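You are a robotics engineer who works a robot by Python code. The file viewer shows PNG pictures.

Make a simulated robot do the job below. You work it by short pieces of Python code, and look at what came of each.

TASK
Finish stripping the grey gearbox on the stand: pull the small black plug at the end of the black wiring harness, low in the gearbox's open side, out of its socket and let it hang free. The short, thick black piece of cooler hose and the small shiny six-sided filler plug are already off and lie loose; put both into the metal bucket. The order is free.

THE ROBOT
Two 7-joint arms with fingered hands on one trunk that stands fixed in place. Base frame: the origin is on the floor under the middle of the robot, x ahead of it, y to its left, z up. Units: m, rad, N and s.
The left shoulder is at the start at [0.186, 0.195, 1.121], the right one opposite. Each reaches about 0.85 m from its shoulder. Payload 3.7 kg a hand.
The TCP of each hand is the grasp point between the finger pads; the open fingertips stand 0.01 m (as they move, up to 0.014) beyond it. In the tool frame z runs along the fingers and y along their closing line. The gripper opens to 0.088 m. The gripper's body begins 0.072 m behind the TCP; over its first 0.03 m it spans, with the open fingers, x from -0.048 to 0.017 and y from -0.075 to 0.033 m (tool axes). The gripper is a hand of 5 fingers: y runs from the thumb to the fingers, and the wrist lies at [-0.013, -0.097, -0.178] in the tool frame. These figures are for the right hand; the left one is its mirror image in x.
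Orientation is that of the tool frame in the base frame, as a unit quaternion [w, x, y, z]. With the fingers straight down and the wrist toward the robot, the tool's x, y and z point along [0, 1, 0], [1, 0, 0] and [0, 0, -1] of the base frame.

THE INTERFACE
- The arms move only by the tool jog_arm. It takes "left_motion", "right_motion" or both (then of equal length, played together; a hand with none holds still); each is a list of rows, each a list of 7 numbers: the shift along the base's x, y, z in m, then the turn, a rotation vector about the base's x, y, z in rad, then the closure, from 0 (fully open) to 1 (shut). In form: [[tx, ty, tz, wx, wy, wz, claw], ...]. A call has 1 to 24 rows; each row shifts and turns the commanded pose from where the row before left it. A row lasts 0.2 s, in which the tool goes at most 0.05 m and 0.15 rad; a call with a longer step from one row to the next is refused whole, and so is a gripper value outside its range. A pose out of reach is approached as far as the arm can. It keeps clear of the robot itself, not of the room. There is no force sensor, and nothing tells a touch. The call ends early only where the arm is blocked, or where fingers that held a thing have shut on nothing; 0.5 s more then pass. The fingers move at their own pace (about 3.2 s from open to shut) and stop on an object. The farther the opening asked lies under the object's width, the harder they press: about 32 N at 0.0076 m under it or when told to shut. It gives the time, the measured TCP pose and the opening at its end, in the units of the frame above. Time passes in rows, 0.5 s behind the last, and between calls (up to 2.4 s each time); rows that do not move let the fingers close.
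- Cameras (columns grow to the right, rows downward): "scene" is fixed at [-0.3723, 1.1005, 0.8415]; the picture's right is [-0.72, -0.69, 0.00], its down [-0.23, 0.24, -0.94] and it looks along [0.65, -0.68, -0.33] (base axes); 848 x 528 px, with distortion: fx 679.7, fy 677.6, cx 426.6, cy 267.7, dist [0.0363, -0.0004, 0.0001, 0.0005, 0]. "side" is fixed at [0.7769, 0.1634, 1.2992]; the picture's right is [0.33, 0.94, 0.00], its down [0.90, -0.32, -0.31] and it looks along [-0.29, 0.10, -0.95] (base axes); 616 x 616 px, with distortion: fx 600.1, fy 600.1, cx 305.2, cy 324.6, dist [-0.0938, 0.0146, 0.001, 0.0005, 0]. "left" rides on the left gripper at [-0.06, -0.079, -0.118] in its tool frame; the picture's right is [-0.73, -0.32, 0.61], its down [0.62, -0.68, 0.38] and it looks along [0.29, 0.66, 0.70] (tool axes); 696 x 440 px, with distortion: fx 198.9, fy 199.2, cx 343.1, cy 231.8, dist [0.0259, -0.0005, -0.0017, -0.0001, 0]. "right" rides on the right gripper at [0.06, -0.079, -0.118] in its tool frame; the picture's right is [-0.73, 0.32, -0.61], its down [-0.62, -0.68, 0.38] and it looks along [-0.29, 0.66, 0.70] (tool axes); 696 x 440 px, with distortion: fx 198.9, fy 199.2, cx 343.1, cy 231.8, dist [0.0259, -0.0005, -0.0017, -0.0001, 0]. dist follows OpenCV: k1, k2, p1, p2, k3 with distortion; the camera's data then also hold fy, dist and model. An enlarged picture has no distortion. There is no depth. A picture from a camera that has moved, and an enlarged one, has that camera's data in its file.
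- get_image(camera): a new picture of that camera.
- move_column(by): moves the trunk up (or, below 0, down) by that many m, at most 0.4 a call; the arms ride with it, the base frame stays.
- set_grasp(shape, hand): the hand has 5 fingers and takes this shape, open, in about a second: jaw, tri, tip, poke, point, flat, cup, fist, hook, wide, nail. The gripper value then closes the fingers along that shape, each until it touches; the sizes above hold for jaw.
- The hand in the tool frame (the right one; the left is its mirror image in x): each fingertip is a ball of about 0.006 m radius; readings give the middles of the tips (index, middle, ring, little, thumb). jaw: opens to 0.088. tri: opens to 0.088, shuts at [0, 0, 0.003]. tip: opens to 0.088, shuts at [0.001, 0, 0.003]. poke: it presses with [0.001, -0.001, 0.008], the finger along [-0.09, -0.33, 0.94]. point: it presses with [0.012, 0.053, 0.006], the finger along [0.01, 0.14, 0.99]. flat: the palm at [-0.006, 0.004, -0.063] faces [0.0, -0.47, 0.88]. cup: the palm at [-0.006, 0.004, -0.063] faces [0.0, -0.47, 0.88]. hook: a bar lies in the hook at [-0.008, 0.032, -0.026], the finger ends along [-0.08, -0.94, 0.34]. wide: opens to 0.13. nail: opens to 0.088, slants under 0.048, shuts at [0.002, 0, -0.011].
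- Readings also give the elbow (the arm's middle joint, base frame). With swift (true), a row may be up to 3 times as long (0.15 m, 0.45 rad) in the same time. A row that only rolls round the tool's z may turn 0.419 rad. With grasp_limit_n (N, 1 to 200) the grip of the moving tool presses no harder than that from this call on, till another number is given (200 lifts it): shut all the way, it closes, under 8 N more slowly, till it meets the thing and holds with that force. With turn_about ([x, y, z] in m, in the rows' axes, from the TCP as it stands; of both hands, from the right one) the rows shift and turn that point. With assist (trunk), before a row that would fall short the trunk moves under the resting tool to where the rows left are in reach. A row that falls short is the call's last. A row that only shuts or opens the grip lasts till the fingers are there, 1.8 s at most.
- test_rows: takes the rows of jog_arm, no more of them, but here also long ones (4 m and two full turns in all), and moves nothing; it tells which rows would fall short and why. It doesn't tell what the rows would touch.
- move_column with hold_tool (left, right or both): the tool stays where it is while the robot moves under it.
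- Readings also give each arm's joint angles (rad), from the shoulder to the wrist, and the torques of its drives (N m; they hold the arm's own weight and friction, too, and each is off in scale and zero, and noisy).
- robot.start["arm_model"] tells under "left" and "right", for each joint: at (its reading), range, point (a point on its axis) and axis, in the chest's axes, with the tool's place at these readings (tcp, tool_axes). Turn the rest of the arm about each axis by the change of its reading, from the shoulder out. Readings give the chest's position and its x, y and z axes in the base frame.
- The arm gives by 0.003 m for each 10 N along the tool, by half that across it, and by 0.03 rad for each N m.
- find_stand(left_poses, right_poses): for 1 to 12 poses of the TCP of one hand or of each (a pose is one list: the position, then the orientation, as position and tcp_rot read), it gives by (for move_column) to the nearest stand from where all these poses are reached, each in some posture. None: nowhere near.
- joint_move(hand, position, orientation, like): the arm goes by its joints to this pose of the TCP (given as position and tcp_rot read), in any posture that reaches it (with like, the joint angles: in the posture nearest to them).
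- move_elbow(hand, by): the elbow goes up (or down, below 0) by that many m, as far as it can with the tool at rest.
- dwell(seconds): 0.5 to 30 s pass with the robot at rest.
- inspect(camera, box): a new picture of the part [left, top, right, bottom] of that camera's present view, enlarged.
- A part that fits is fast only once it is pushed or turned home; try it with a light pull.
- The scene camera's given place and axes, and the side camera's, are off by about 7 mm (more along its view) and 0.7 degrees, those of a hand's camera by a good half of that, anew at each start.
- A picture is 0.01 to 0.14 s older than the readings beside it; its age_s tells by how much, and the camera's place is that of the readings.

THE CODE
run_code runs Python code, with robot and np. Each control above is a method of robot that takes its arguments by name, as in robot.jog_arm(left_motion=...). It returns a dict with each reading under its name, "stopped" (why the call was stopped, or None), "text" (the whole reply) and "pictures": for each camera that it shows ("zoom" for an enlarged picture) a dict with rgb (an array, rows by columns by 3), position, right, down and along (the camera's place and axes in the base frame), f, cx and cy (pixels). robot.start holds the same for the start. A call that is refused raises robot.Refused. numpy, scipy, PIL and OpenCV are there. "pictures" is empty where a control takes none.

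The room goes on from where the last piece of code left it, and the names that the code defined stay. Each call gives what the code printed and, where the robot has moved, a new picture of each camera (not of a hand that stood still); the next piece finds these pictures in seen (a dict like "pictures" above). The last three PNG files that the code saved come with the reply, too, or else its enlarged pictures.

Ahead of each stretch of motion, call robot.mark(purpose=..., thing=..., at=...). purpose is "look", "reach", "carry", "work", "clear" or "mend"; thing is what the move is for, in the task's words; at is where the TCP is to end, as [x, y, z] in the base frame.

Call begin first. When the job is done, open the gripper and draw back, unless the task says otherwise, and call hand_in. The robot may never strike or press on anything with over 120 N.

Request:
begin()

```text
The code runs in /workdir/runs/start0.
t: 0.0
left_position: [0.3479, 0.3502, 0.7219]
left_tcp_rot: [0.001, 0.707, 0.707, 0.0]
left_width: 0.0877
left_shape: jaw
left_fingertips: [[-0.0055, 0.0485, 0.0019], [0.0087, 0.05, 0.0028], [0.0228, 0.0504, 0.0], [0.0359, 0.0476, -0.0156], [0.0004, -0.0499, 0.0014]]
left_joint angles: [-0.67, 0.623, 0.473, 2.414, 0.52, -0.719, 0.293]
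left_joint torques: [-5.04, 3.7, 4.14, 4.68, -0.07, 0.48, 0.04]
left_elbow: [-0.0437, 0.4004, 0.9897]
right_position: [0.3648, -0.015, 0.7582]
right_tcp_rot: [0.0, 0.707, 0.707, -0.001]
right_width: 0.0877
right_shape: jaw
right_fingertips: [[0.0054, 0.0495, 0.0013], [-0.0095, 0.0496, 0.0026], [-0.0238, 0.0496, 0.0004], [-0.0355, 0.0479, -0.0167], [0.0, -0.0505, 0.0015]]
right_joint angles: [0.105, 0.199, -0.929, 2.491, -0.67, -1.62, 0.686]
right_joint torques: [-0.88, -2.2, -0.33, 6.01, -0.25, 0.36, 0.04]
right_elbow: [0.0824, -0.2373, 0.8069]
trunk travel left (down, up): [-0.146, 0.27]
chest position: [0.1685, -0.0, 1.1318]
chest axes: [[0.8867, 0.0, -0.4624], [0.0, 1.0, 0.0], [0.4624, 0.0, 0.8867]]
at 0 s; pictures: scene, right, left, side
```

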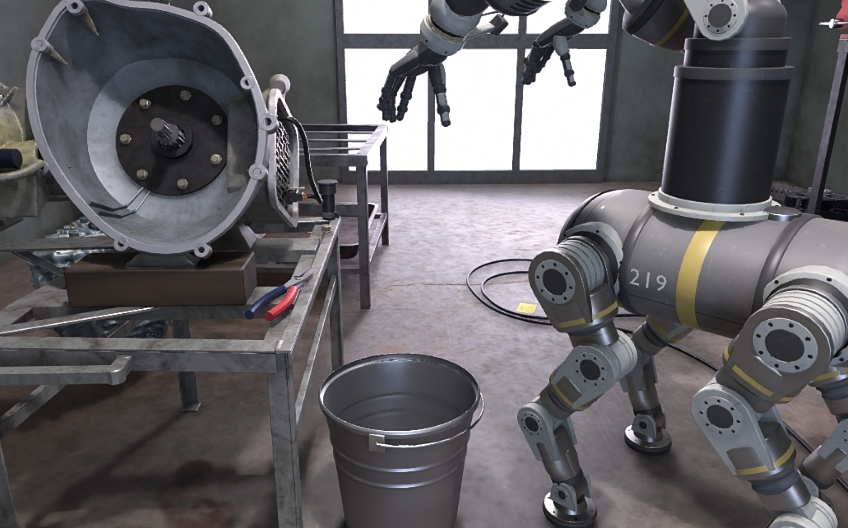

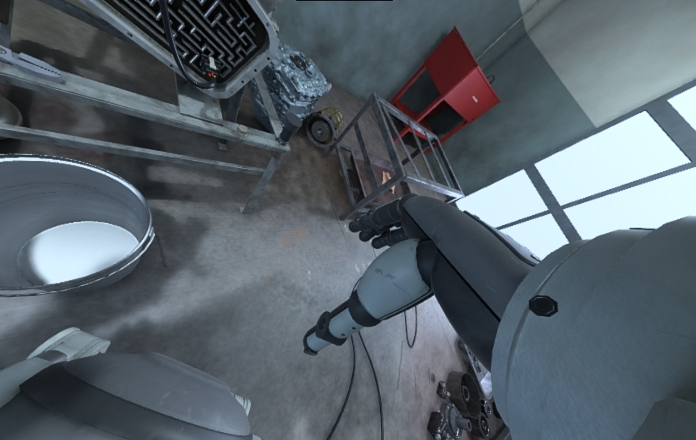

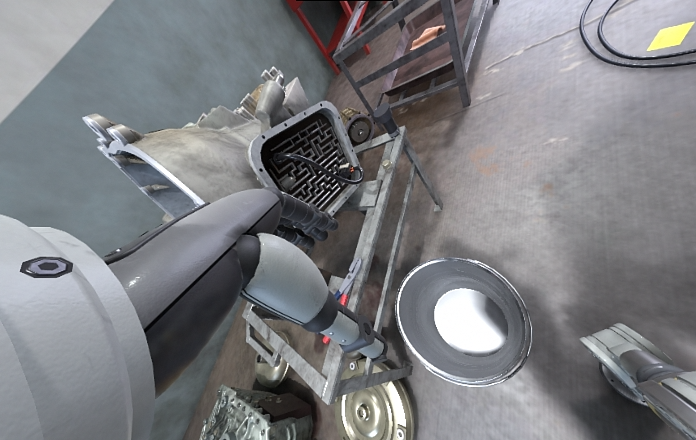

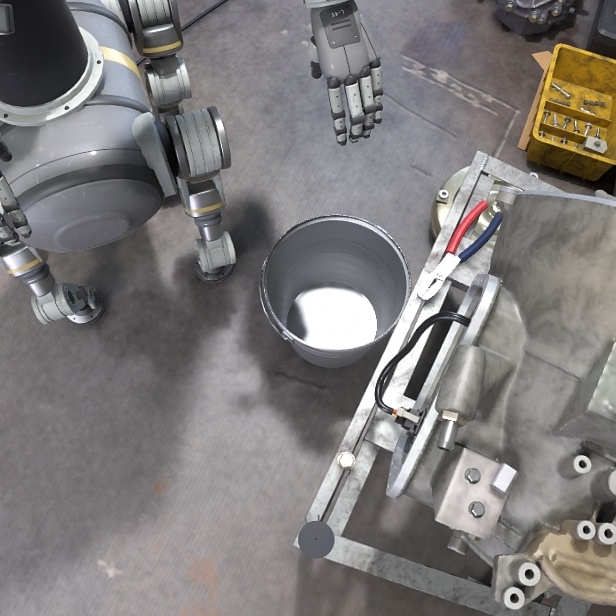

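```python
import cv2, pickle
from PIL import Image
print(robot.start.keys())
for k,v in robot.start['pictures'].items():
    print(k,{a:(b if a!='rgb' else b.shape) for a,b in v.items()})
print(robot.start['arm_model'])
z1=robot.inspect(camera='side',box=[350,370,450,470])
z2=robot.inspect(camera='side',box=[280,430,420,570])
z3=robot.inspect(camera='scene',box=[250,130,370,250])
print(z1['text'])
```

```text
dict_keys(['stopped', 'text', 't', 'left_position', 'left_tcp_rot', 'left_width', 'left_shape', 'left_fingertips', 'left_joint angles', 'left_joint torques', 'left_elbow', 'right_position', 'right_tcp_rot', 'right_width', 'right_shape', 'right_fingertips', 'right_joint angles', 'right_joint torques', 'right_elbow', 'trunk travel left (down, up)', 'chest position', 'chest axes', 'pictures', 'arm_model'])
scene {'position': array([-0.3723,  1.1005,  0.8415]), 'right': array([-0.7227, -0.6911,  0.    ]), 'down': array([-0.2266,  0.2369, -0.9447]), 'along': array([ 0.6529, -0.6828, -0.3278]), 'f': 679.7, 'cx': 426.6, 'cy': 267.7, 'fy': 677.6, 'dist': array([ 0.0363, -0.0004,  0.0001,  0.0005,  0.    ]), 'model': 'radial', 'age_s': 0.1, 'rgb': (528, 848, 3)}
right {'position': array([0.2856, 0.0448, 0.8745]), 'right': array([ 0.3216, -0.726 ,  0.6079]), 'down': array([-0.6814, -0.6233, -0.3839]), 'along': array([ 0.6576, -0.2908, -0.695 ]), 'f': 198.9, 'cx': 343.1, 'cy': 231.8, 'fy': 199.2, 'dist': array([ 0.0259, -0.0005, -0.0017, -0.0001,  0.    ]), 'model': 'radial', 'age_s': 0.026, 'rgb': (440, 696, 3)}
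left {'position': array([0.2692, 0.2898, 0.8402]), 'right': array([-0.3234, -0.7253, -0.6077]), 'down': array([-0.681 ,  0.6242, -0.3828]), 'along': array([ 0.6571,  0.2901, -0.6958]), 'f': 198.9, 'cx': 343.1, 'cy': 231.8, 'fy': 199.2, 'dist': array([ 0.0259, -0.0005, -0.0017, -0.0001,  0.    ]), 'model': 'radial', 'age_s': 0.05, 'rgb': (440, 696, 3)}
side {'position': array([0.7769, 0.1634, 1.2992]), 'right': array([0.3325, 0.9431, 0.    ]), 'down': array([ 0.8958, -0.3158, -0.3126]), 'along': array([-0.2948,  0.1039, -0.9499]), 'f': 600.1, 'cx': 305.2, 'cy': 324.6, 'fy': 600.1, 'dist': array([-0.0938,  0.0146,  0.001 ,  0.0005,  0.    ]), 'model': 'radial', 'age_s': 0.073, 'rgb': (616, 616, 3)}
{'left': {'at': [-0.67073, 0.62361, 0.47316, 2.41396, 0.52046, -0.71838, 0.29287], 'range': [[-1.15192, 2.96706], [-0.40143, 2.56563], [-2.56563, 2.56563], [0.03491, 2.51327], [-2.86234, 2.86234], [-2.00713, 2.00713], [-3.00197, 3.00197]], 'point': [[0.02, 0.125, 0.0], [0.02, 0.195, 0.0], [-0.0304, 0.2533, -0.0635], [-0.1221, 0.4004, -0.222], [-0.0193, 0.4017, -0.2183], [0.1792, 0.362, -0.167], [0.2289, 0.362, -0.1906]], 'axis': [[0.0, -1.0, 0.0], [0.7834, 0.0, -0.6216], [0.5046, -0.5839, 0.6359], [0.0339, -0.7226, -0.6904], [-0.9506, 0.19, -0.2455], [-0.124, -0.9575, -0.2606], [-0.9029, 0.0, 0.4298]], 'slides': [False, False, False, False, False, False, False], 'tcp': [0.3474, 0.3494, -0.2799], 'tool_axes': [[0.0, 1.0, -0.0001], [0.8867, 0.0001, 0.4624], [0.4624, -0.0001, -0.8867]]}, 'right': {'at': [0.10507, 0.19914, -0.92904, 2.49111, -0.67073, -1.61967, 0.68609], 'range': [[-1.15192, 2.96706], [-0.40143, 2.56563], [-2.56563, 2.56563], [0.03491, 2.51327], [-2.86234, 2.86234], [-2.00713, 2.00713], [-3.00197, 3.00197]], 'point': [[0.02, -0.125, 0.0], [0.02, -0.195, 0.0], [0.0303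, -0.2148, -0.0973], [0.0726, -0.2373, -0.3273], [0.1175, -0.1599, -0.2766], [0.1778, -0.0277, -0.1266], [0.2274, -0.0277, -0.1503]], 'axis': [[0.0, -1.0, 0.0], [-0.9945, 0.0, -0.1049], [0.1029, -0.1978, -0.9748], [0.7842, -0.5868, 0.2018], [0.2887, 0.633, 0.7183], [0.273, -0.7735, 0.5719], [0.9025, 0.0, -0.4307]], 'slides': [False, False, False, False, False, False, False], 'tcp': [0.3458, -0.0151, -0.2396], 'tool_axes': [[-0.0002, 1.0, -0.0003], [0.8871, 0.0003, 0.4615], [0.4615, -0.0002, -0.8871]]}}
6.07 times; it has an f, cx and cy of its own
at 0 s; pictures: 002_zoom.png, 003_zoom.png, 004_zoom.png
```

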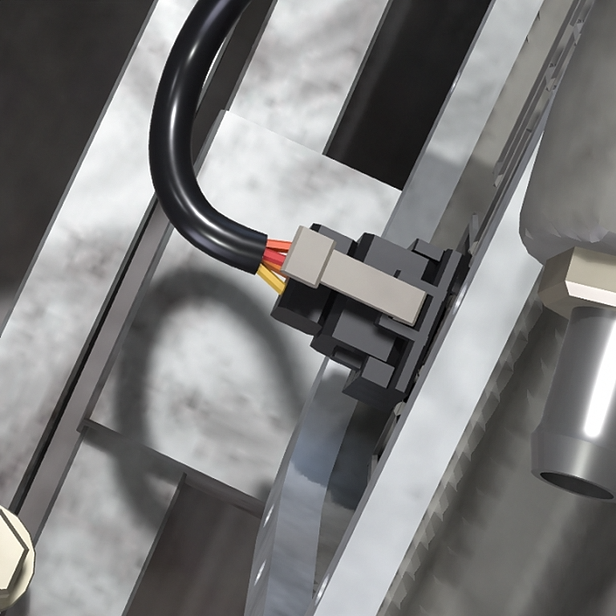

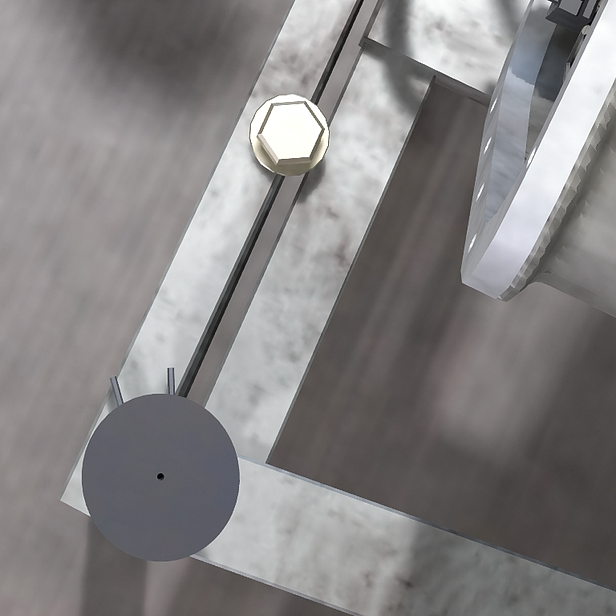

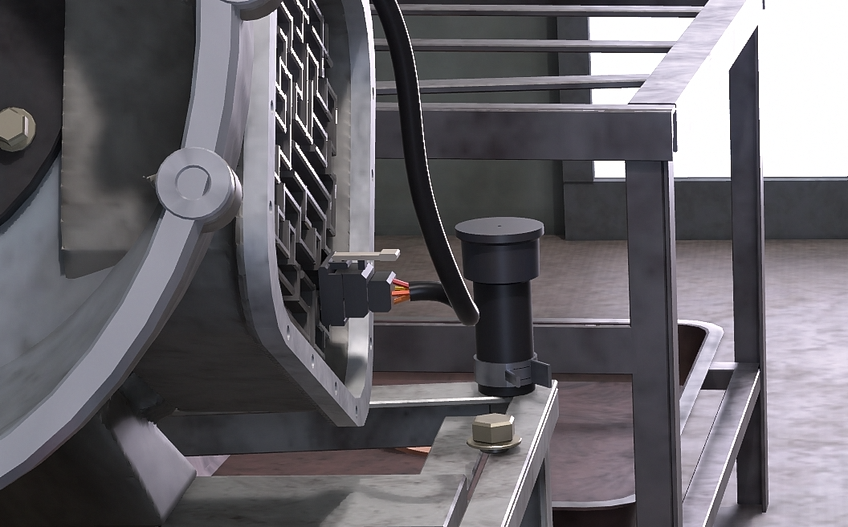

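```python
z4=robot.inspect(camera='scene',box=[280,170,330,215])
z5=robot.inspect(camera='left',box=[320,145,380,195])
z6=robot.inspect(camera='right',box=[180,45,250,100])
for z in (z1,z2,z3,z4,z5,z6):
    print(z['text'], {a:(b if a!='rgb' else b.shape) for a,b in z['pictures']['zoom'].items()})
```

```text
6.07 times; it has an f, cx and cy of its own {'position': array([0.7769, 0.1634, 1.2992]), 'right': array([0.3325, 0.9431, 0.    ]), 'down': array([ 0.8958, -0.3158, -0.3126]), 'along': array([-0.2948,  0.1039, -0.9499]), 'f': 3643.8, 'cx': -272.2, 'cy': -275.7, 'age_s': 0.073, 'rgb': (616, 616, 3)}
4.27 times; it has an f, cx and cy of its own {'position': array([0.7769, 0.1634, 1.2992]), 'right': array([0.3325, 0.9431, 0.    ]), 'down': array([ 0.8958, -0.3158, -0.3126]), 'along': array([-0.2948,  0.1039, -0.9499]), 'f': 2565.1, 'cx': 112.9, 'cy': -451.8, 'age_s': 0.073, 'rgb': (616, 616, 3)}
4.38 times; it has an f, cx and cy of its own {'position': array([-0.3723,  1.1005,  0.8415]), 'right': array([-0.7227, -0.6911,  0.    ]), 'down': array([-0.2266,  0.2369, -0.9447]), 'along': array([ 0.6529, -0.6828, -0.3278]), 'f': 2979.0, 'cx': 934.0, 'cy': 604.3, 'age_s': 0.1, 'rgb': (527, 848, 3)}
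11.67 times; it has an f, cx and cy of its own {'position': array([-0.3723,  1.1005,  0.8415]), 'right': array([-0.7227, -0.6911,  0.    ]), 'down': array([-0.2266,  0.2369, -0.9447]), 'along': array([ 0.6529, -0.6828, -0.3278]), 'f': 7934.9, 'cx': 1841.4, 'cy': 1142.5, 'age_s': 0.1, 'rgb': (527, 848, 3)}
8.92 times; it has an f, cx and cy of its own {'position': array([0.2692, 0.2898, 0.8402]), 'right': array([-0.3234, -0.7253, -0.6077]), 'down': array([-0.681 ,  0.6242, -0.3828]), 'along': array([ 0.6571,  0.2901, -0.6958]), 'f': 1773.8, 'cx': 286.7, 'cy': 767.3, 'age_s': 0.05, 'rgb': (441, 696, 3)}
8.27 times; it has an f, cx and cy of its own {'position': array([0.2856, 0.0448, 0.8745]), 'right': array([ 0.3216, -0.726 ,  0.6079]), 'down': array([-0.6814, -0.6233, -0.3839]), 'along': array([ 0.6576, -0.2908, -0.695 ]), 'f': 1644.8, 'cx': 1377.3, 'cy': 1495.3, 'age_s': 0.026, 'rgb': (441, 696, 3)}
at 0 s; pictures: 005_zoom.png, 006_zoom.png, 007_zoom.png
```

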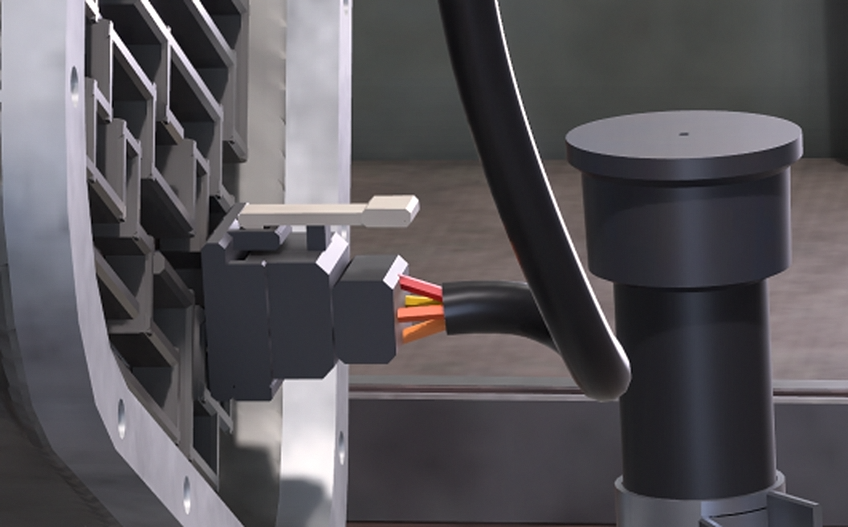

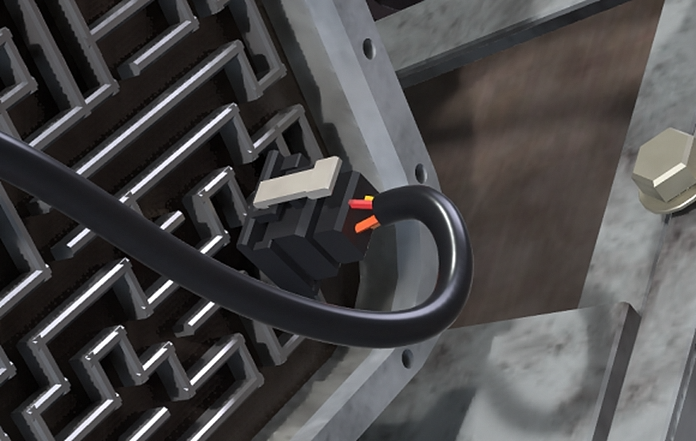

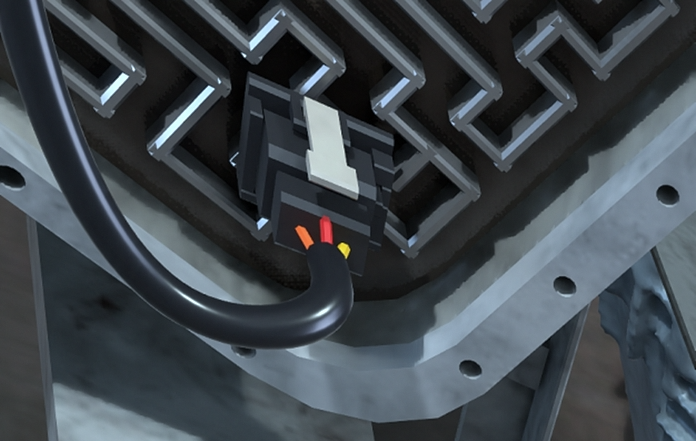

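```python
from scipy.spatial.transform import Rotation as R
from scipy.optimize import least_squares
np.set_printoptions(precision=4,suppress=True,linewidth=160)
def P(z): return z['pictures']['zoom']
def ray(c,uv):
    if 'dist' in c and c['dist'] is not None:
        K=np.array([[c['f'],0,c['cx']],[0,c.get('fy',c['f']),c['cy']],[0,0,1]])
        n=cv2.undistortPoints(np.array([[uv]],float),K,np.array(c['dist']))[0,0]
    else:
        n=np.array([(uv[0]-c['cx'])/c['f'],(uv[1]-c['cy'])/c['f']])
    d=n[0]*c['right']+n[1]*c['down']+c['along']
    return np.array(c['position']),d/np.linalg.norm(d)
def proj(c,X):
    X=np.atleast_2d(X)-c['position']
    x=X@c['right'];y=X@c['down'];z=X@c['along']
    x=x/z;y=y/z
    if 'dist' in c and c['dist'] is not None:
        k1,k2,p1,p2,k3=c['dist'];r2=x*x+y*y
        s=1+k1*r2+k2*r2**2+k3*r2**3
        x,y=x*s+2*p1*x*y+p2*(r2+2*x*x), y*s+p1*(r2+2*y*y)+2*p2*x*y
    return np.stack([c['f']*x+c['cx'],c.get('fy',c['f'])*y+c['cy']],1)
def tri(obs):
    A=np.zeros((3,3));b=np.zeros(3);rs=[]
    for c,uv in obs:
        o,d=ray(c,uv);M=np.eye(3)-np.outer(d,d);A+=M;b+=M@o;rs.append((o,M))
    X=np.linalg.solve(A,b)
    return X,[round(float(np.linalg.norm(M@(X-o))),4) for o,M in rs]
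def onz(c,uv,z):
    o,d=ray(c,uv);return o+d*(z-o[2])/d[2]
S=robot.start['pictures']
print('pad rear far', tri([(P(z1),(283,276)),(P(z4),(414,195)),(P(z5),(338,156)),(P(z6),(358,196))]))
print('pad rear near', tri([(P(z1),(303,226)),(P(z4),(407,209)),(P(z5),(331,189)),(P(z6),(309,174))]))
print('lever front near', tri([(P(z1),(425,293)),(P(z4),(239,213)),(P(z5),(254,204)),(P(z6),(303,97))]))
print('lever front far', tri([(P(z1),(412,325)),(P(z4),(248,204)),(P(z5),(262,180)),(P(z6),(338,112))]))
print('hose top', tri([(P(z2),(160,476)),(P(z4),(684,134))]))
print('filler top', tri([(P(z2),(291,131)),(P(z3),(494,419)),(P(z5),(665,154))]))
z7=robot.inspect(camera='left',box=[355,85,425,180])
z8=robot.inspect(camera='right',box=[225,100,315,160])
z9=robot.inspect(camera='scene',box=[305,175,355,235])
```

```text
pad rear far (array([0.6999, 0.3164, 0.5556]), [0.0056, 0.006, 0.0007, 0.0009])
pad rear near (array([0.6919, 0.3237, 0.5556]), [0.0054, 0.0061, 0.0007, 0.0008])
lever front near (array([0.713 , 0.3428, 0.5553]), [0.0059, 0.0057, 0.0007, 0.0009])
lever front far (array([0.7182, 0.3374, 0.5554]), [0.0057, 0.0057, 0.0009, 0.001])
hose top (array([0.807 , 0.1742, 0.5289]), [0.0073, 0.0073])
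filler top (array([0.7246, 0.2474, 0.458 ]), [0.0052, 0.0071, 0.0021])
at 0 s; pictures: 008_zoom.png, 009_zoom.png, 010_zoom.png
```

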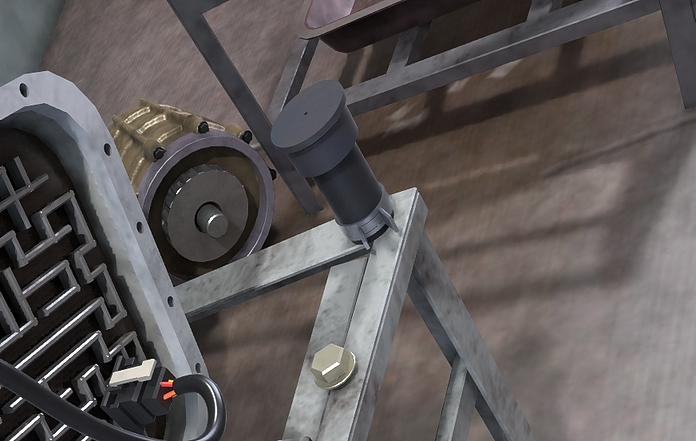

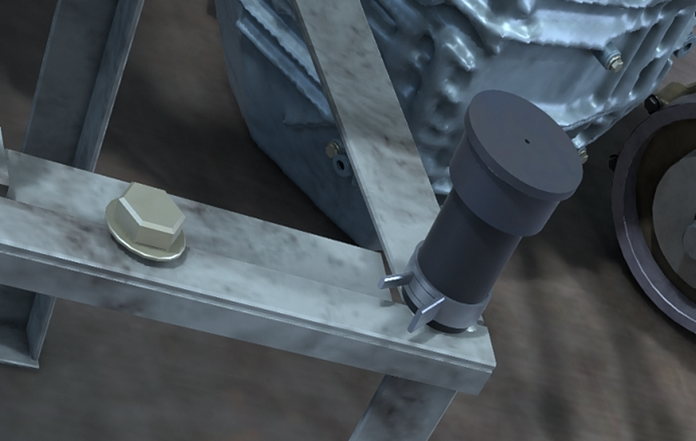

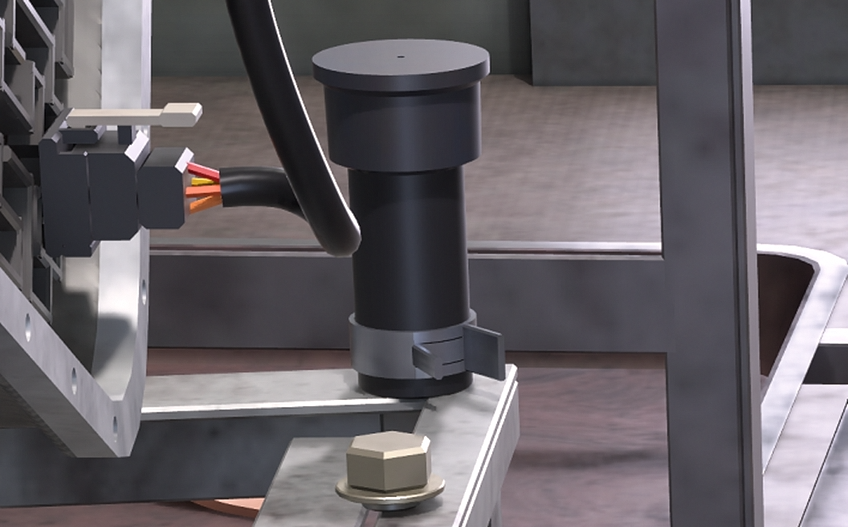

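```python
def T(pos,q):
    return np.array(pos),R.from_quat([q[1],q[2],q[3],q[0]]).as_matrix()
st=robot.start
def tips(st,h):
    p,M=T(st[h+'_position'],st[h+'_tcp_rot']);return p+np.array(st[h+'_fingertips'])@M.T
def show(c,pts,name,r=0.006):
    im=np.ascontiguousarray(c['rgb']).copy()
    for X in np.atleast_2d(pts):
        uv=proj(c,X)[0];d=(X-c['position'])@c['along']
        if d>0 and abs(uv).max()<5000:
            cv2.circle(im,(int(round(uv[0])),int(round(uv[1]))),max(2,int(c['f']*r/d)),(255,0,0),1)
    Image.fromarray(im).save(name)
z10=robot.inspect(camera='side',box=[295,50,395,150])
z11=robot.inspect(camera='scene',box=[365,65,470,135])
z12=robot.inspect(camera='scene',box=[505,35,595,95])
show(P(z10),tips(st,'left'),'a.png');show(P(z11),tips(st,'left'),'b.png');show(P(z12),tips(st,'right'),'c.png')
```

```text
at 0 s; pictures: a.png, b.png, c.png
```

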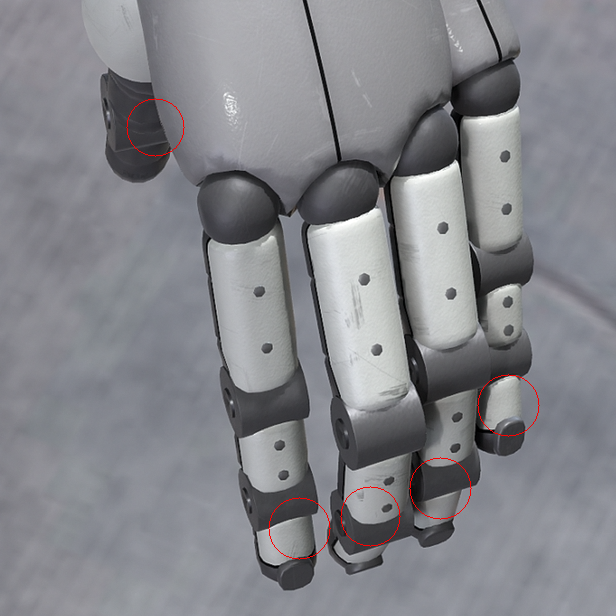

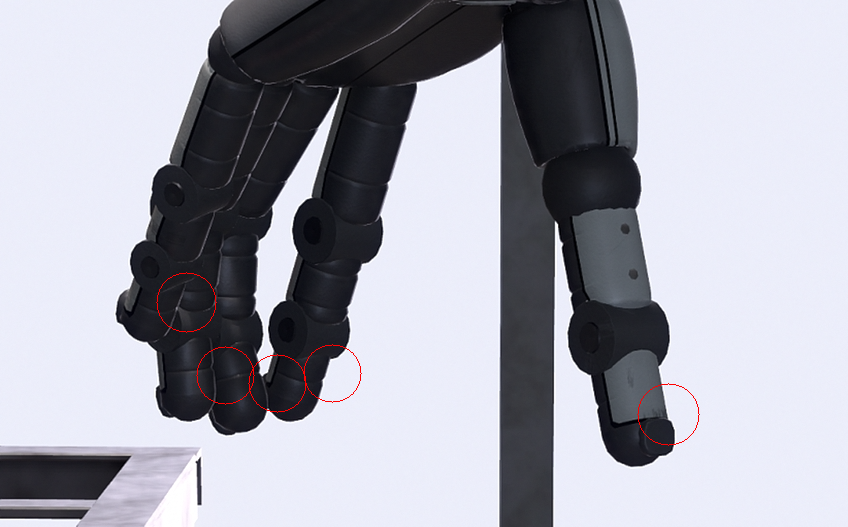

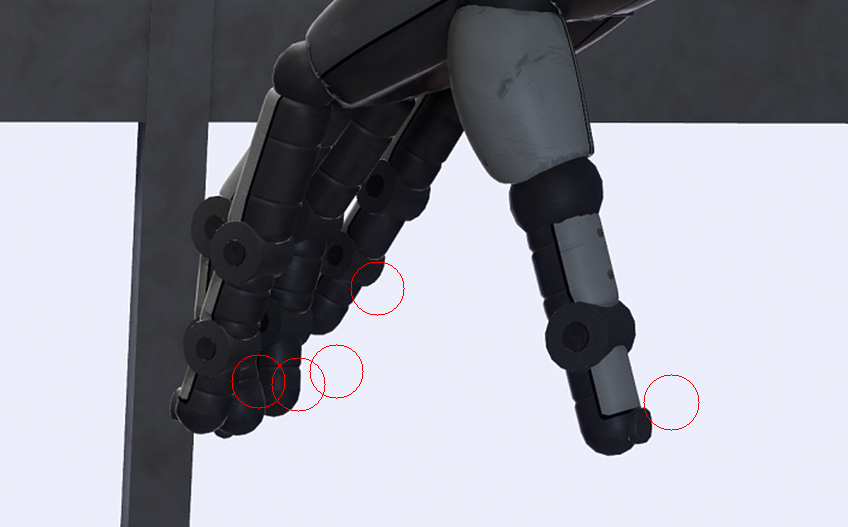

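```python
z13=robot.inspect(camera='right',box=[280,190,440,370])
z14=robot.inspect(camera='left',box=[260,190,420,370])
show(P(z13),tips(st,'right'),'a.png');show(P(z14),tips(st,'left'),'b.png')
z15=robot.inspect(camera='left',box=[235,85,385,215])
Image.fromarray(P(z15)['rgb']).save('c.png')
```

```text
at 0 s; pictures: a.png, b.png, c.png
```

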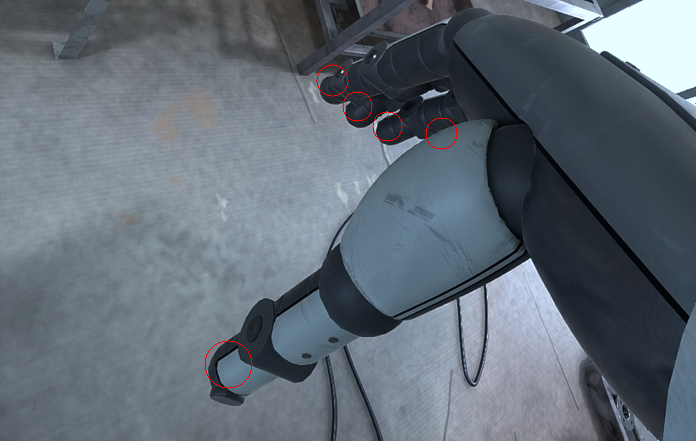

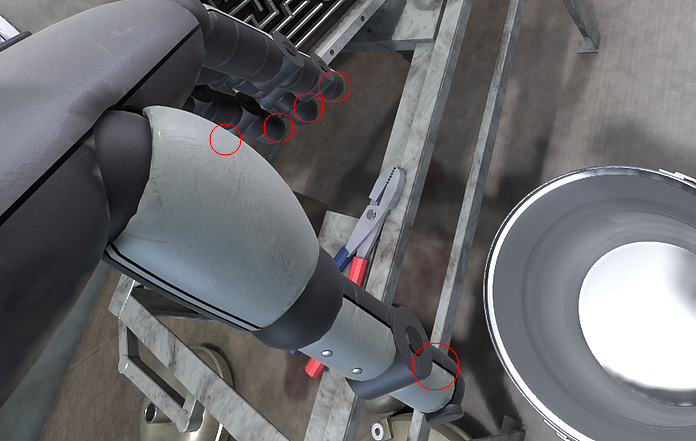

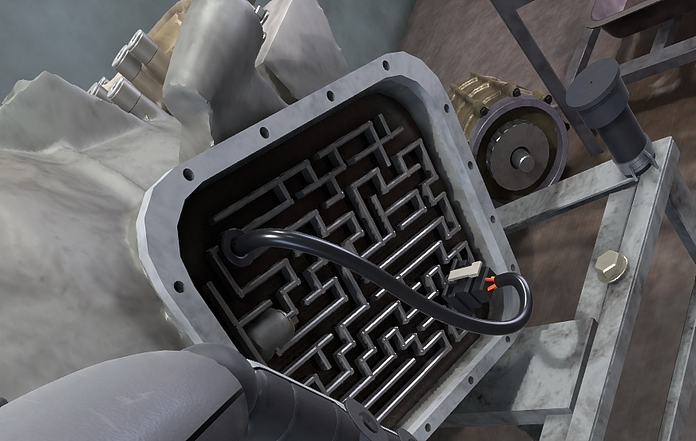

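```python
z16=robot.inspect(camera='side',box=[360,250,520,510])
z17=robot.inspect(camera='scene',box=[225,240,365,370])
z18=robot.inspect(camera='right',box=[0,0,300,170])
```

```text
at 0 s; pictures: 017_zoom.png, 018_zoom.png, 019_zoom.png
```

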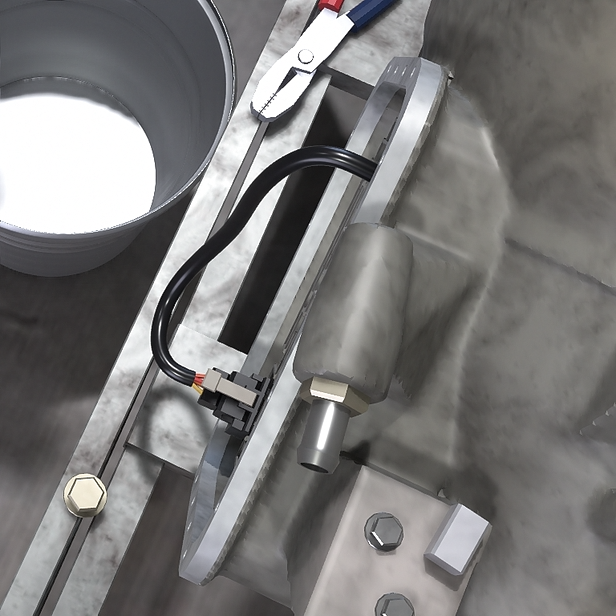

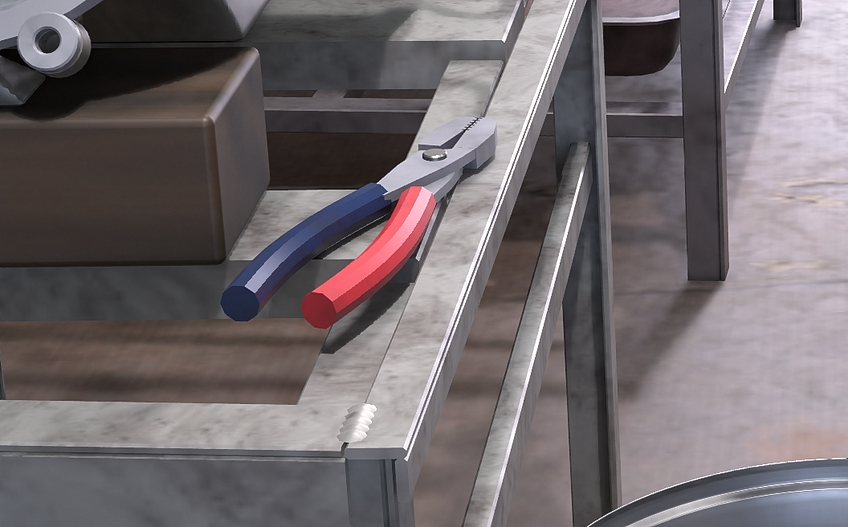

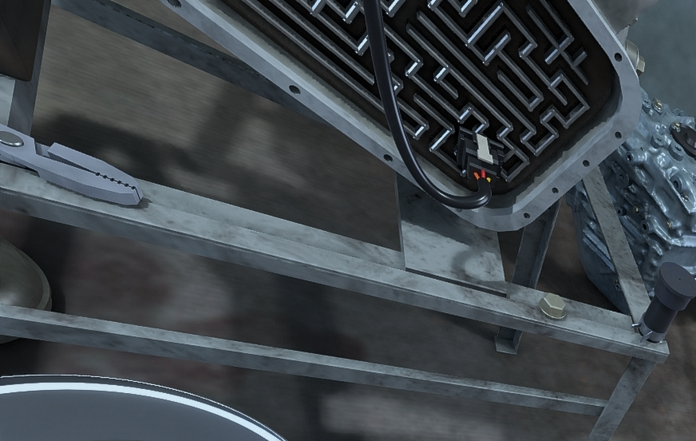

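```python
CAMS=['scene','side','left','right']
def corr(c,d):
    B=np.stack([c['right'],c['down'],c['along']],1)
    B2=B@R.from_rotvec(d[3:]).as_matrix()
    o=dict(c);o['position']=np.array(c['position'])+B@d[:3];o['right'],o['down'],o['along']=B2.T
    return o
OBS={
'padRF':[('side',P(z1),(283,276)),('scene',P(z4),(414,195)),('left',P(z5),(338,156)),('right',P(z6),(358,196))],
'padRN':[('side',P(z1),(303,226)),('scene',P(z4),(407,209)),('left',P(z5),(331,189)),('right',P(z6),(309,174))],
'levN':[('side',P(z1),(425,293)),('scene',P(z4),(239,213)),('left',P(z5),(254,204)),('right',P(z6),(303,97))],
'levF':[('side',P(z1),(412,325)),('scene',P(z4),(248,204)),('left',P(z5),(262,180)),('right',P(z6),(338,112))],
'hose':[('side',P(z2),(160.5,476.5)),('scene',P(z4),(684,134)),('left',P(z7),(305,114)),('right',P(z8),(527,141))],
'filler':[('side',P(z2),(291,131)),('scene',P(z9),(389,442)),('left',P(z5),(665,154)),('right',P(z8),(152,202))],
'pivot':[('side',P(z16),(306,56)),('scene',P(z17),(434,154)),('left',P(z14),(371,214)),('right',P(z18),(9,139))],
'corner':[('side',P(z2),(61,500)),('scene',P(z9),(515,365)),('left',P(z7),(416,187)),('right',P(z8),(496,365))],
}
tl=tips(st,'left');tr=tips(st,'right')
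KN=[('scene',P(z11),(294,394),tl[0]),('scene',P(z11),(237,404),tl[1]),('scene',P(z11),(186,394),tl[2]),('scene',P(z11),(633,434),tl[4]),
('scene',P(z12),(203,406),tr[0]),('scene',P(z12),(607,426),tr[4]),
('side',P(z10),(286,558),tl[0]),('side',P(z10),(135,153),tl[4]),('side',P(z10),(357,543),tl[1]),
('right',P(z13),(334,89),tr[0]),('right',P(z13),(359,114),tr[1]),('right',P(z13),(390,131),tr[2]),('right',P(z13),(230,378),tr[4]),
('left',P(z14),(331,86),tl[0]),('left',P(z14),(308,109),tl[1]),('left',P(z14),(277,128),tl[2]),('left',P(z14),(440,390),tl[4]),
]
def BA(OBS,KN,verbose=True):
    names=list(OBS)
    X0=np.array([tri([(c,uv) for _,c,uv in OBS[n]])[0] for n in names])
    def res(x):
        D=dict(zip(CAMS,x[:24].reshape(4,6)));X=x[24:].reshape(-1,3);r=[]
        for k in CAMS:
            s=1 if k in('scene','side') else 0.55
            r+=list(D[k][:3]/(s*np.array([.005,.005,.008])))+list(D[k][3:]/(s*0.009))
        for n,Xi in zip(names,X):
            for k,c,uv in OBS[n]:
                cc=corr(c,D[k]);dep=(Xi-cc['position'])@cc['along']
                r+=list((proj(cc,Xi)[0]-uv)*dep/cc['f']/0.0006)
        for k,c,uv,Xi in KN:
            cc=corr(c,D[k]);dep=(Xi-cc['position'])@cc['along']
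            r+=list((proj(cc,Xi)[0]-uv)*dep/cc['f']/0.0015)
        return np.array(r)
    s=least_squares(res,np.r_[np.zeros(24),X0.ravel()],loss='soft_l1',f_scale=2,x_scale=0.005)
    D=dict(zip(CAMS,s.x[:24].reshape(4,6)));X=dict(zip(names,s.x[24:].reshape(-1,3)))
    if verbose:
        for k in D: print(k,D[k])
        for n in X: print(n,X[n],tri([(corr(c,D[k]),uv) for k,c,uv in OBS[n]])[1])
        print(np.round(s.fun[-2*len(KN):].reshape(-1,2)*1.5,1).tolist())
    return D,X
D,X=BA(OBS,KN)
def C(k,c): return corr(c,D[k])
```

```text
scene [-0.0028  0.001  -0.0024  0.0043  0.0093  0.0053]
side [ 0.0041 -0.0045  0.0024  0.0018 -0.0005 -0.0024]
left [ 0.0003 -0.0006  0.006   0.0019 -0.0028 -0.0035]
right [ 0.0011 -0.0034 -0.0024 -0.0024 -0.0113  0.0007]
padRF [0.6918 0.3169 0.5625] [0.0003, 0.0005, 0.0003, 0.0008]
padRN [0.6838 0.3242 0.5626] [0.0003, 0.0004, 0.0005, 0.0002]
levN [0.7047 0.343  0.5623] [0.0003, 0.0, 0.0002, 0.0001]
levF [0.7098 0.3376 0.5624] [0.0001, 0.0003, 0.0002, 0.0001]
hose [0.7981 0.1752 0.5372] [0.0005, 0.0002, 0.0007, 0.0003]
filler [0.7164 0.2493 0.4672] [0.0003, 0.0004, 0.0009, 0.0013]
pivot [0.5034 0.4811 0.4635] [0.0002, 0.0004, 0.0004, 0.0001]
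corner [0.7968 0.1437 0.4514] [0.0002, 0.0001, 0.0001, 0.0001]
[[-0.4, 0.1], [0.2, 0.1], [0.1, 0.4], [-0.9, 0.0], [0.0, -0.2], [1.4, -0.3], [-0.6, -0.8], [1.1, -0.3], [-0.5, -0.1], [0.1, -0.5], [0.3, -0.4], [-0.4, 1.0], [0.3, -1.8], [1.1, 0.5], [-0.3, 0.3], [-0.4, 0.5], [-0.4, -1.5]]
at 0 s; pictures: none, as the robot has not moved
```

```python
cs=C('side',S['side']);csc=C('scene',S['scene'])
e1=onz(C('side',P(z2)),(61,500),0.4514);e2=onz(cs,(477,151),0.4514);print(e1,e2,np.degrees(np.arctan2(*(e2-e1)[[1,0]])))
e3=onz(C('scene',P(z17)),(405,448),0.4514);print(e3,np.degrees(np.arctan2(*(e3-e1)[[1,0]])))
ang=np.arctan2(*(e2-e1)[[1,0]])-np.pi/2
A=np.array([np.cos(ang),np.sin(ang),0]);B=np.array([-A[1],A[0],0]);Z=np.array([0,0,1.])
O=(X['padRF']+X['padRN'])/2
L=np.stack([A,B,Z],1)
def loc(p): return np.round((p-O)@L*1000,1)
def W(a,b,z): return O+L@np.array([a,b,z])/1000
for n in X: print(n,loc(X[n]))
def onplane(c,uv,p0,n):
    o,d=ray(c,uv);return o+d*((p0-o)@n)/(d@n)
c4=C('scene',P(z4));c1=C('side',P(z1));c5=C('left',P(z5));c6=C('right',P(z6))
print('cable end', loc(tri([(c4,(443,308)),(c1,(262,253)),(c5,(377,208)),(c6,(328,250))])[0]))
for nm,uv,b in [('pad rear top',(407,209),5.4),('pad rear bot',(409,226),5.4),('pad front top',(367,209),5.4),('post',(316,228),2),('post bot',(316,250),2),('rear body top rear',(385,281),10),('rear body bot rear',(390,363),10),('rear body bot front',(338,363),10),('mid top rear',(322,265),12),('mid bot rear',(328,378),12),('mid front bot',(272,378),12),('sock bot',(270,400),14),('flange bot',(212,398),16)]:
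    print(nm,loc(onplane(c4,uv,W(0,b,0),B)))
for nm,uv,z in [('rear body near corner',(315,223),-10),('rear body far',(281,293),-10),('rear body far low',(271,315),-22),('mid near',(365,232),-8),('mid far',(333,332),-8)]:
    print(nm,loc(onplane(c1,uv,W(0,0,z),Z)))
# upscale crops
def crop(z,box,name,s=3):
    im=Image.fromarray(P(z)['rgb']).crop(box);im.resize((im.width*s,im.height*s),Image.LANCZOS).save(name)
def cropb(z,box,name,s=3,g=0.6):
    a=(255*(P(z)['rgb']/255.)**g).astype(np.uint8)
    im=Image.fromarray(a).crop(box);im.resize((im.width*s,im.height*s),Image.LANCZOS).save(name)
cropb(z1,(230,190,490,420),'a.png');cropb(z6,(200,50,440,300),'b.png');cropb(z5,(220,120,480,360),'c.png')
```

```text
[0.7968 0.144  0.4514] [0.3149 0.6342 0.4514] 134.51644200694042
[0.3087 0.6384 0.4514] 134.63194427290148
padRF [ 0.3 -5.4 -0. ]
padRN [-0.3  5.4  0. ]
levN [27.8  4.2 -0.3]
levF [27.7 -3.3 -0.1]
hose [ -23.3 -180.9  -25.4]
filler [-29.6 -70.9 -95.3]
pivot [-18.9 243.8 -99. ]
corner [ -46.3 -202.5 -111.2]
cable end [ -3.8   0.3 -16.1]
pad rear top [-0.1  5.4  0.5]
pad rear bot [-0.3  5.4 -2.3]
pad front top [6.4 5.4 0.6]
post [15.6  2.  -3.3]
post bot [15.9  2.  -7. ]
rear body top rear [  3.5  10.  -10.6]
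rear body bot rear [  3.5  10.  -24.4]
rear body bot front [ 12.1  10.  -24.3]
mid top rear [13.3 12.  -7.3]
mid bot rear [ 13.6  12.  -26.4]
mid front bot [ 22.8  12.  -26.3]
sock bot [ 23.   14.  -29.6]
flange bot [ 32.2  16.  -28.7]
rear body near corner [  2.5   9.6 -10. ]
rear body far [  2.   -6.8 -10. ]
rear body far low [  2.7  -9.3 -22. ]
mid near [12.4 12.  -8. ]
mid far [14.6 -9.8 -8. ]
at 0 s; pictures: a.png, b.png, c.png
```

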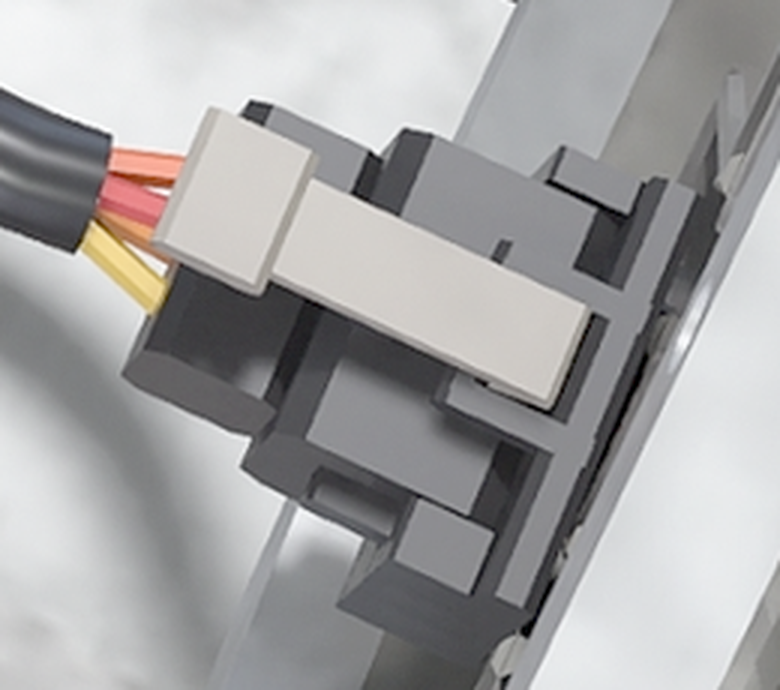

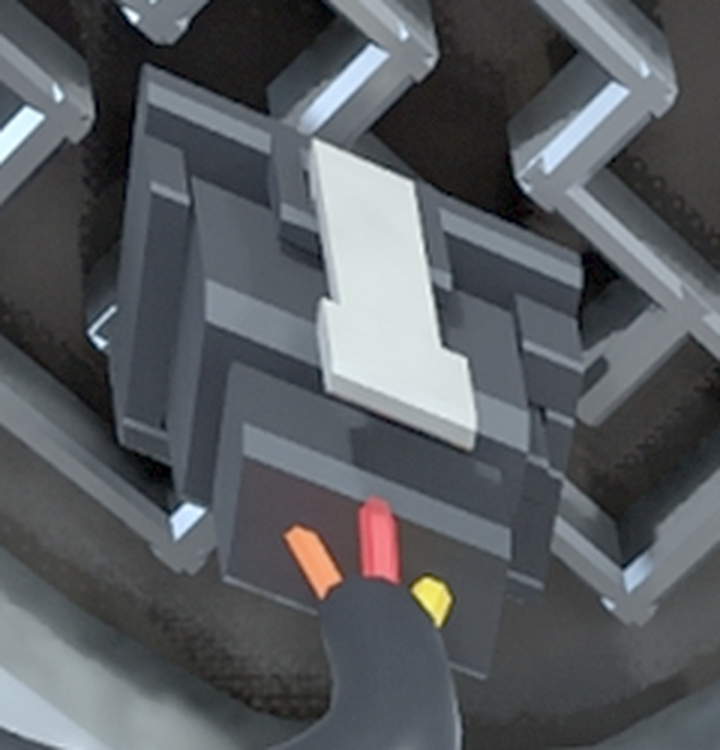

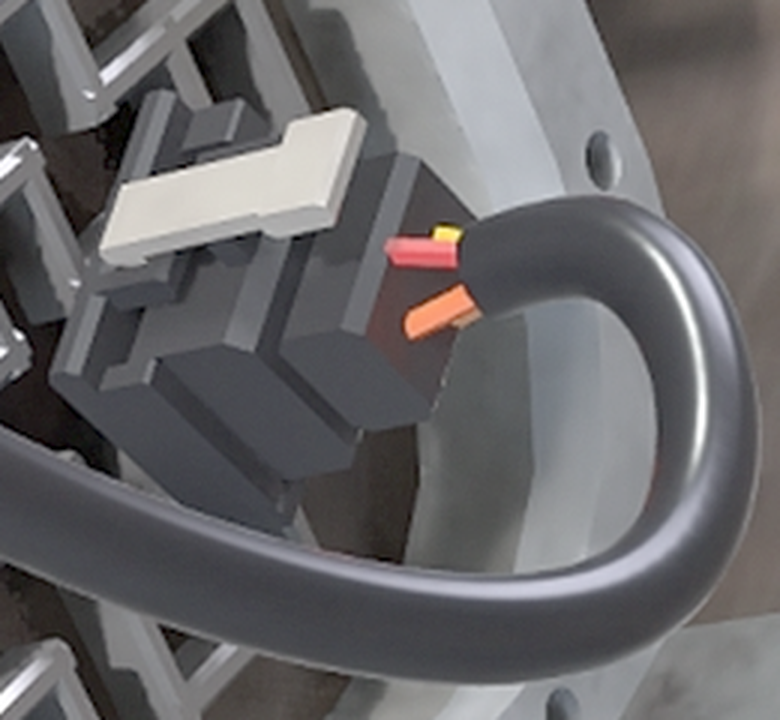

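```python
cl=C('left',S['left']);cr=C('right',S['right'])
rim={'side':[(335,215),(261,285),(411,285),(338,351),(282,234),(390,237),(389,330)],
'scene':[(320,393),(481,390),(400,354),(400,435),(350,364),(450,362)],
'left':[(396,305),(532,330),(452,258),(478,386)]}
cc={'side':cs,'scene':csc,'left':cl}
def f(x):
    return [np.linalg.norm(onz(cc[k],uv,x[2])[:2]-x[:2])-x[3] for k in rim for uv in rim[k]]
s=least_squares(f,[0.4,0.33,0.3,0.13]);print('rim',s.x,np.round(s.fun,3));BK=s.x
bot={'side':[(287,327),(377,327),(332,287)],'left':[(435,310),(508,330),(460,288),(480,354)]}
def f(x):
    return [np.linalg.norm(onz(cc[k],uv,x[2])[:2]-x[:2])-x[3] for k in bot for uv in bot[k]]
s=least_squares(f,[0.4,0.33,0.0,0.1]);print('bot',s.x,np.round(s.fun,3))
# flange holes
c15=C('left',P(z15));c18=C('right',P(z18));c16=C('side',P(z16));c3=C('scene',P(z3));c9=C('scene',P(z9));c2=C('side',P(z2))
for o in [[(c5,(421,173)),(c6,(565,286))],[(c5,(369,48)),(c6,(667,195))],[(c5,(407,358)),(c6,(244,350))]]:
    p,e=tri(o);print('hole',loc(p),e)
# cable: match side polyline with left polyline
def poly(pts,n=40):
    pts=np.array(pts,float);return np.concatenate([np.linspace(a,b,n,endpoint=False) for a,b in zip(pts[:-1],pts[1:])])
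lp=poly([(497,281),(515,280),(526,296),(522,318),(500,328),(470,324),(430,308),(390,283),(350,261),(310,245),(270,237),(240,243)])
cab=[]
for uv in [(190,378),(172,368),(161,350),(161,325),(172,295),(195,262),(228,230),(255,192),(285,167),(320,155),(350,160),(372,171)]:
    best=sorted([(tri([(c16,uv),(c15,q)])[1][0],i) for i,q in enumerate(lp)])[0]
    p=tri([(c16,uv),(c15,lp[best[1]])])[0];cab.append(p);print('cable',loc(p),best)
cab=np.array(cab)
show(c18,cab,'a.png',0.004)
# hose
H=X['hose']
for uv in [(313,62),(489,62),(326,95),(480,95),(329,160),(480,158),(350,175),(463,172),(358,385),(472,385),(503,335),(503,378)]:
    n=c9['along'].copy();n=H-c9['position'];n[2]=0;n/=np.linalg.norm(n)
    p=onplane(c9,uv,H,n);print('hose',uv,round(np.linalg.norm((p-H)[:2]),4),round(p[2],4))
F=X['filler']
for uv in [(347,453),(431,450),(347,482),(431,480),(335,487),(445,485),(336,494)]:
    n=F-c9['position'];n[2]=0;n/=np.linalg.norm(n)
    p=onplane(c9,uv,F,n);print('fil',uv,round(np.linalg.norm((p-F)[:2]),4),round(p[2],4))
z19=robot.inspect(camera='side',box=[326,440,366,480])
z20=robot.inspect(camera='scene',box=[316,217,340,236])
Image.fromarray(P(z19)['rgb']).save('b.png');Image.fromarray(P(z20)['rgb']).save('c.png')
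```

```text
rim [0.3816 0.3666 0.2546 0.1403] [-0.004 -0.     0.002 -0.    -0.001 -0.001 -0.001 -0.    -0.001  0.002  0.     0.001 -0.001  0.001  0.003 -0.002  0.003]
bot [ 0.391   0.3685 -0.0237  0.1044] [-0.     0.001  0.     0.     0.002 -0.001 -0.002]
hole [ 42.  -60.8 -48.9] [0.0177, 0.0177]
hole [ 43.3 -79.7 -12.4] [0.0185, 0.0185]
hole [ 22.2  10.  -70.5] [0.0002, 0.0002]
cable [ -4.7   7.5 -50.4] (0.0, 119)
cable [-17.4   1.  -18. ] (0.0, 37)
cable [-26.2   9.6 -25.9] (0.0005, 80)
cable [-32.7  16.   -1.5] (0.0, 33)
cable [-33.8  37.6 -15.6] (0.0, 131)
cable [-30.5  54.3   4.2] (0.0001, 177)
cable [-22.7  66.2  41.6] (0.0, 235)
cable [-20.   74.   87.9] (0.0001, 296)
cable [-13.4  79.9 118.9] (0.0001, 349)
cable [ -2.3  84.8 137.7] (0.0, 393)
cable [ 10.4  86.4 142.5] (0.0, 420)
cable [ 21.1  85.7 143.1] (0.0, 435)
hose (313, 62) 0.0218 0.5365
hose (489, 62) 0.022 0.535
hose (326, 95) 0.019 0.528
hose (480, 95) 0.0194 0.5267
hose (329, 160) 0.0191 0.5113
hose (480, 158) 0.0187 0.5105
hose (350, 175) 0.0141 0.5073
hose (463, 172) 0.0142 0.507
hose (358, 385) 0.0149 0.4526
hose (472, 385) 0.014 0.4514
hose (503, 335) 0.0224 0.4642
hose (503, 378) 0.022 0.4529
fil (347, 453) 0.01 0.4647
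fil (431, 450) 0.0098 0.4645
fil (347, 482) 0.0103 0.4575
fil (431, 480) 0.0095 0.4571
fil (335, 487) 0.0132 0.4564
fil (445, 485) 0.0127 0.4558
fil (336, 494) 0.0131 0.4547
at 0 s; pictures: a.png, b.png, c.png
```

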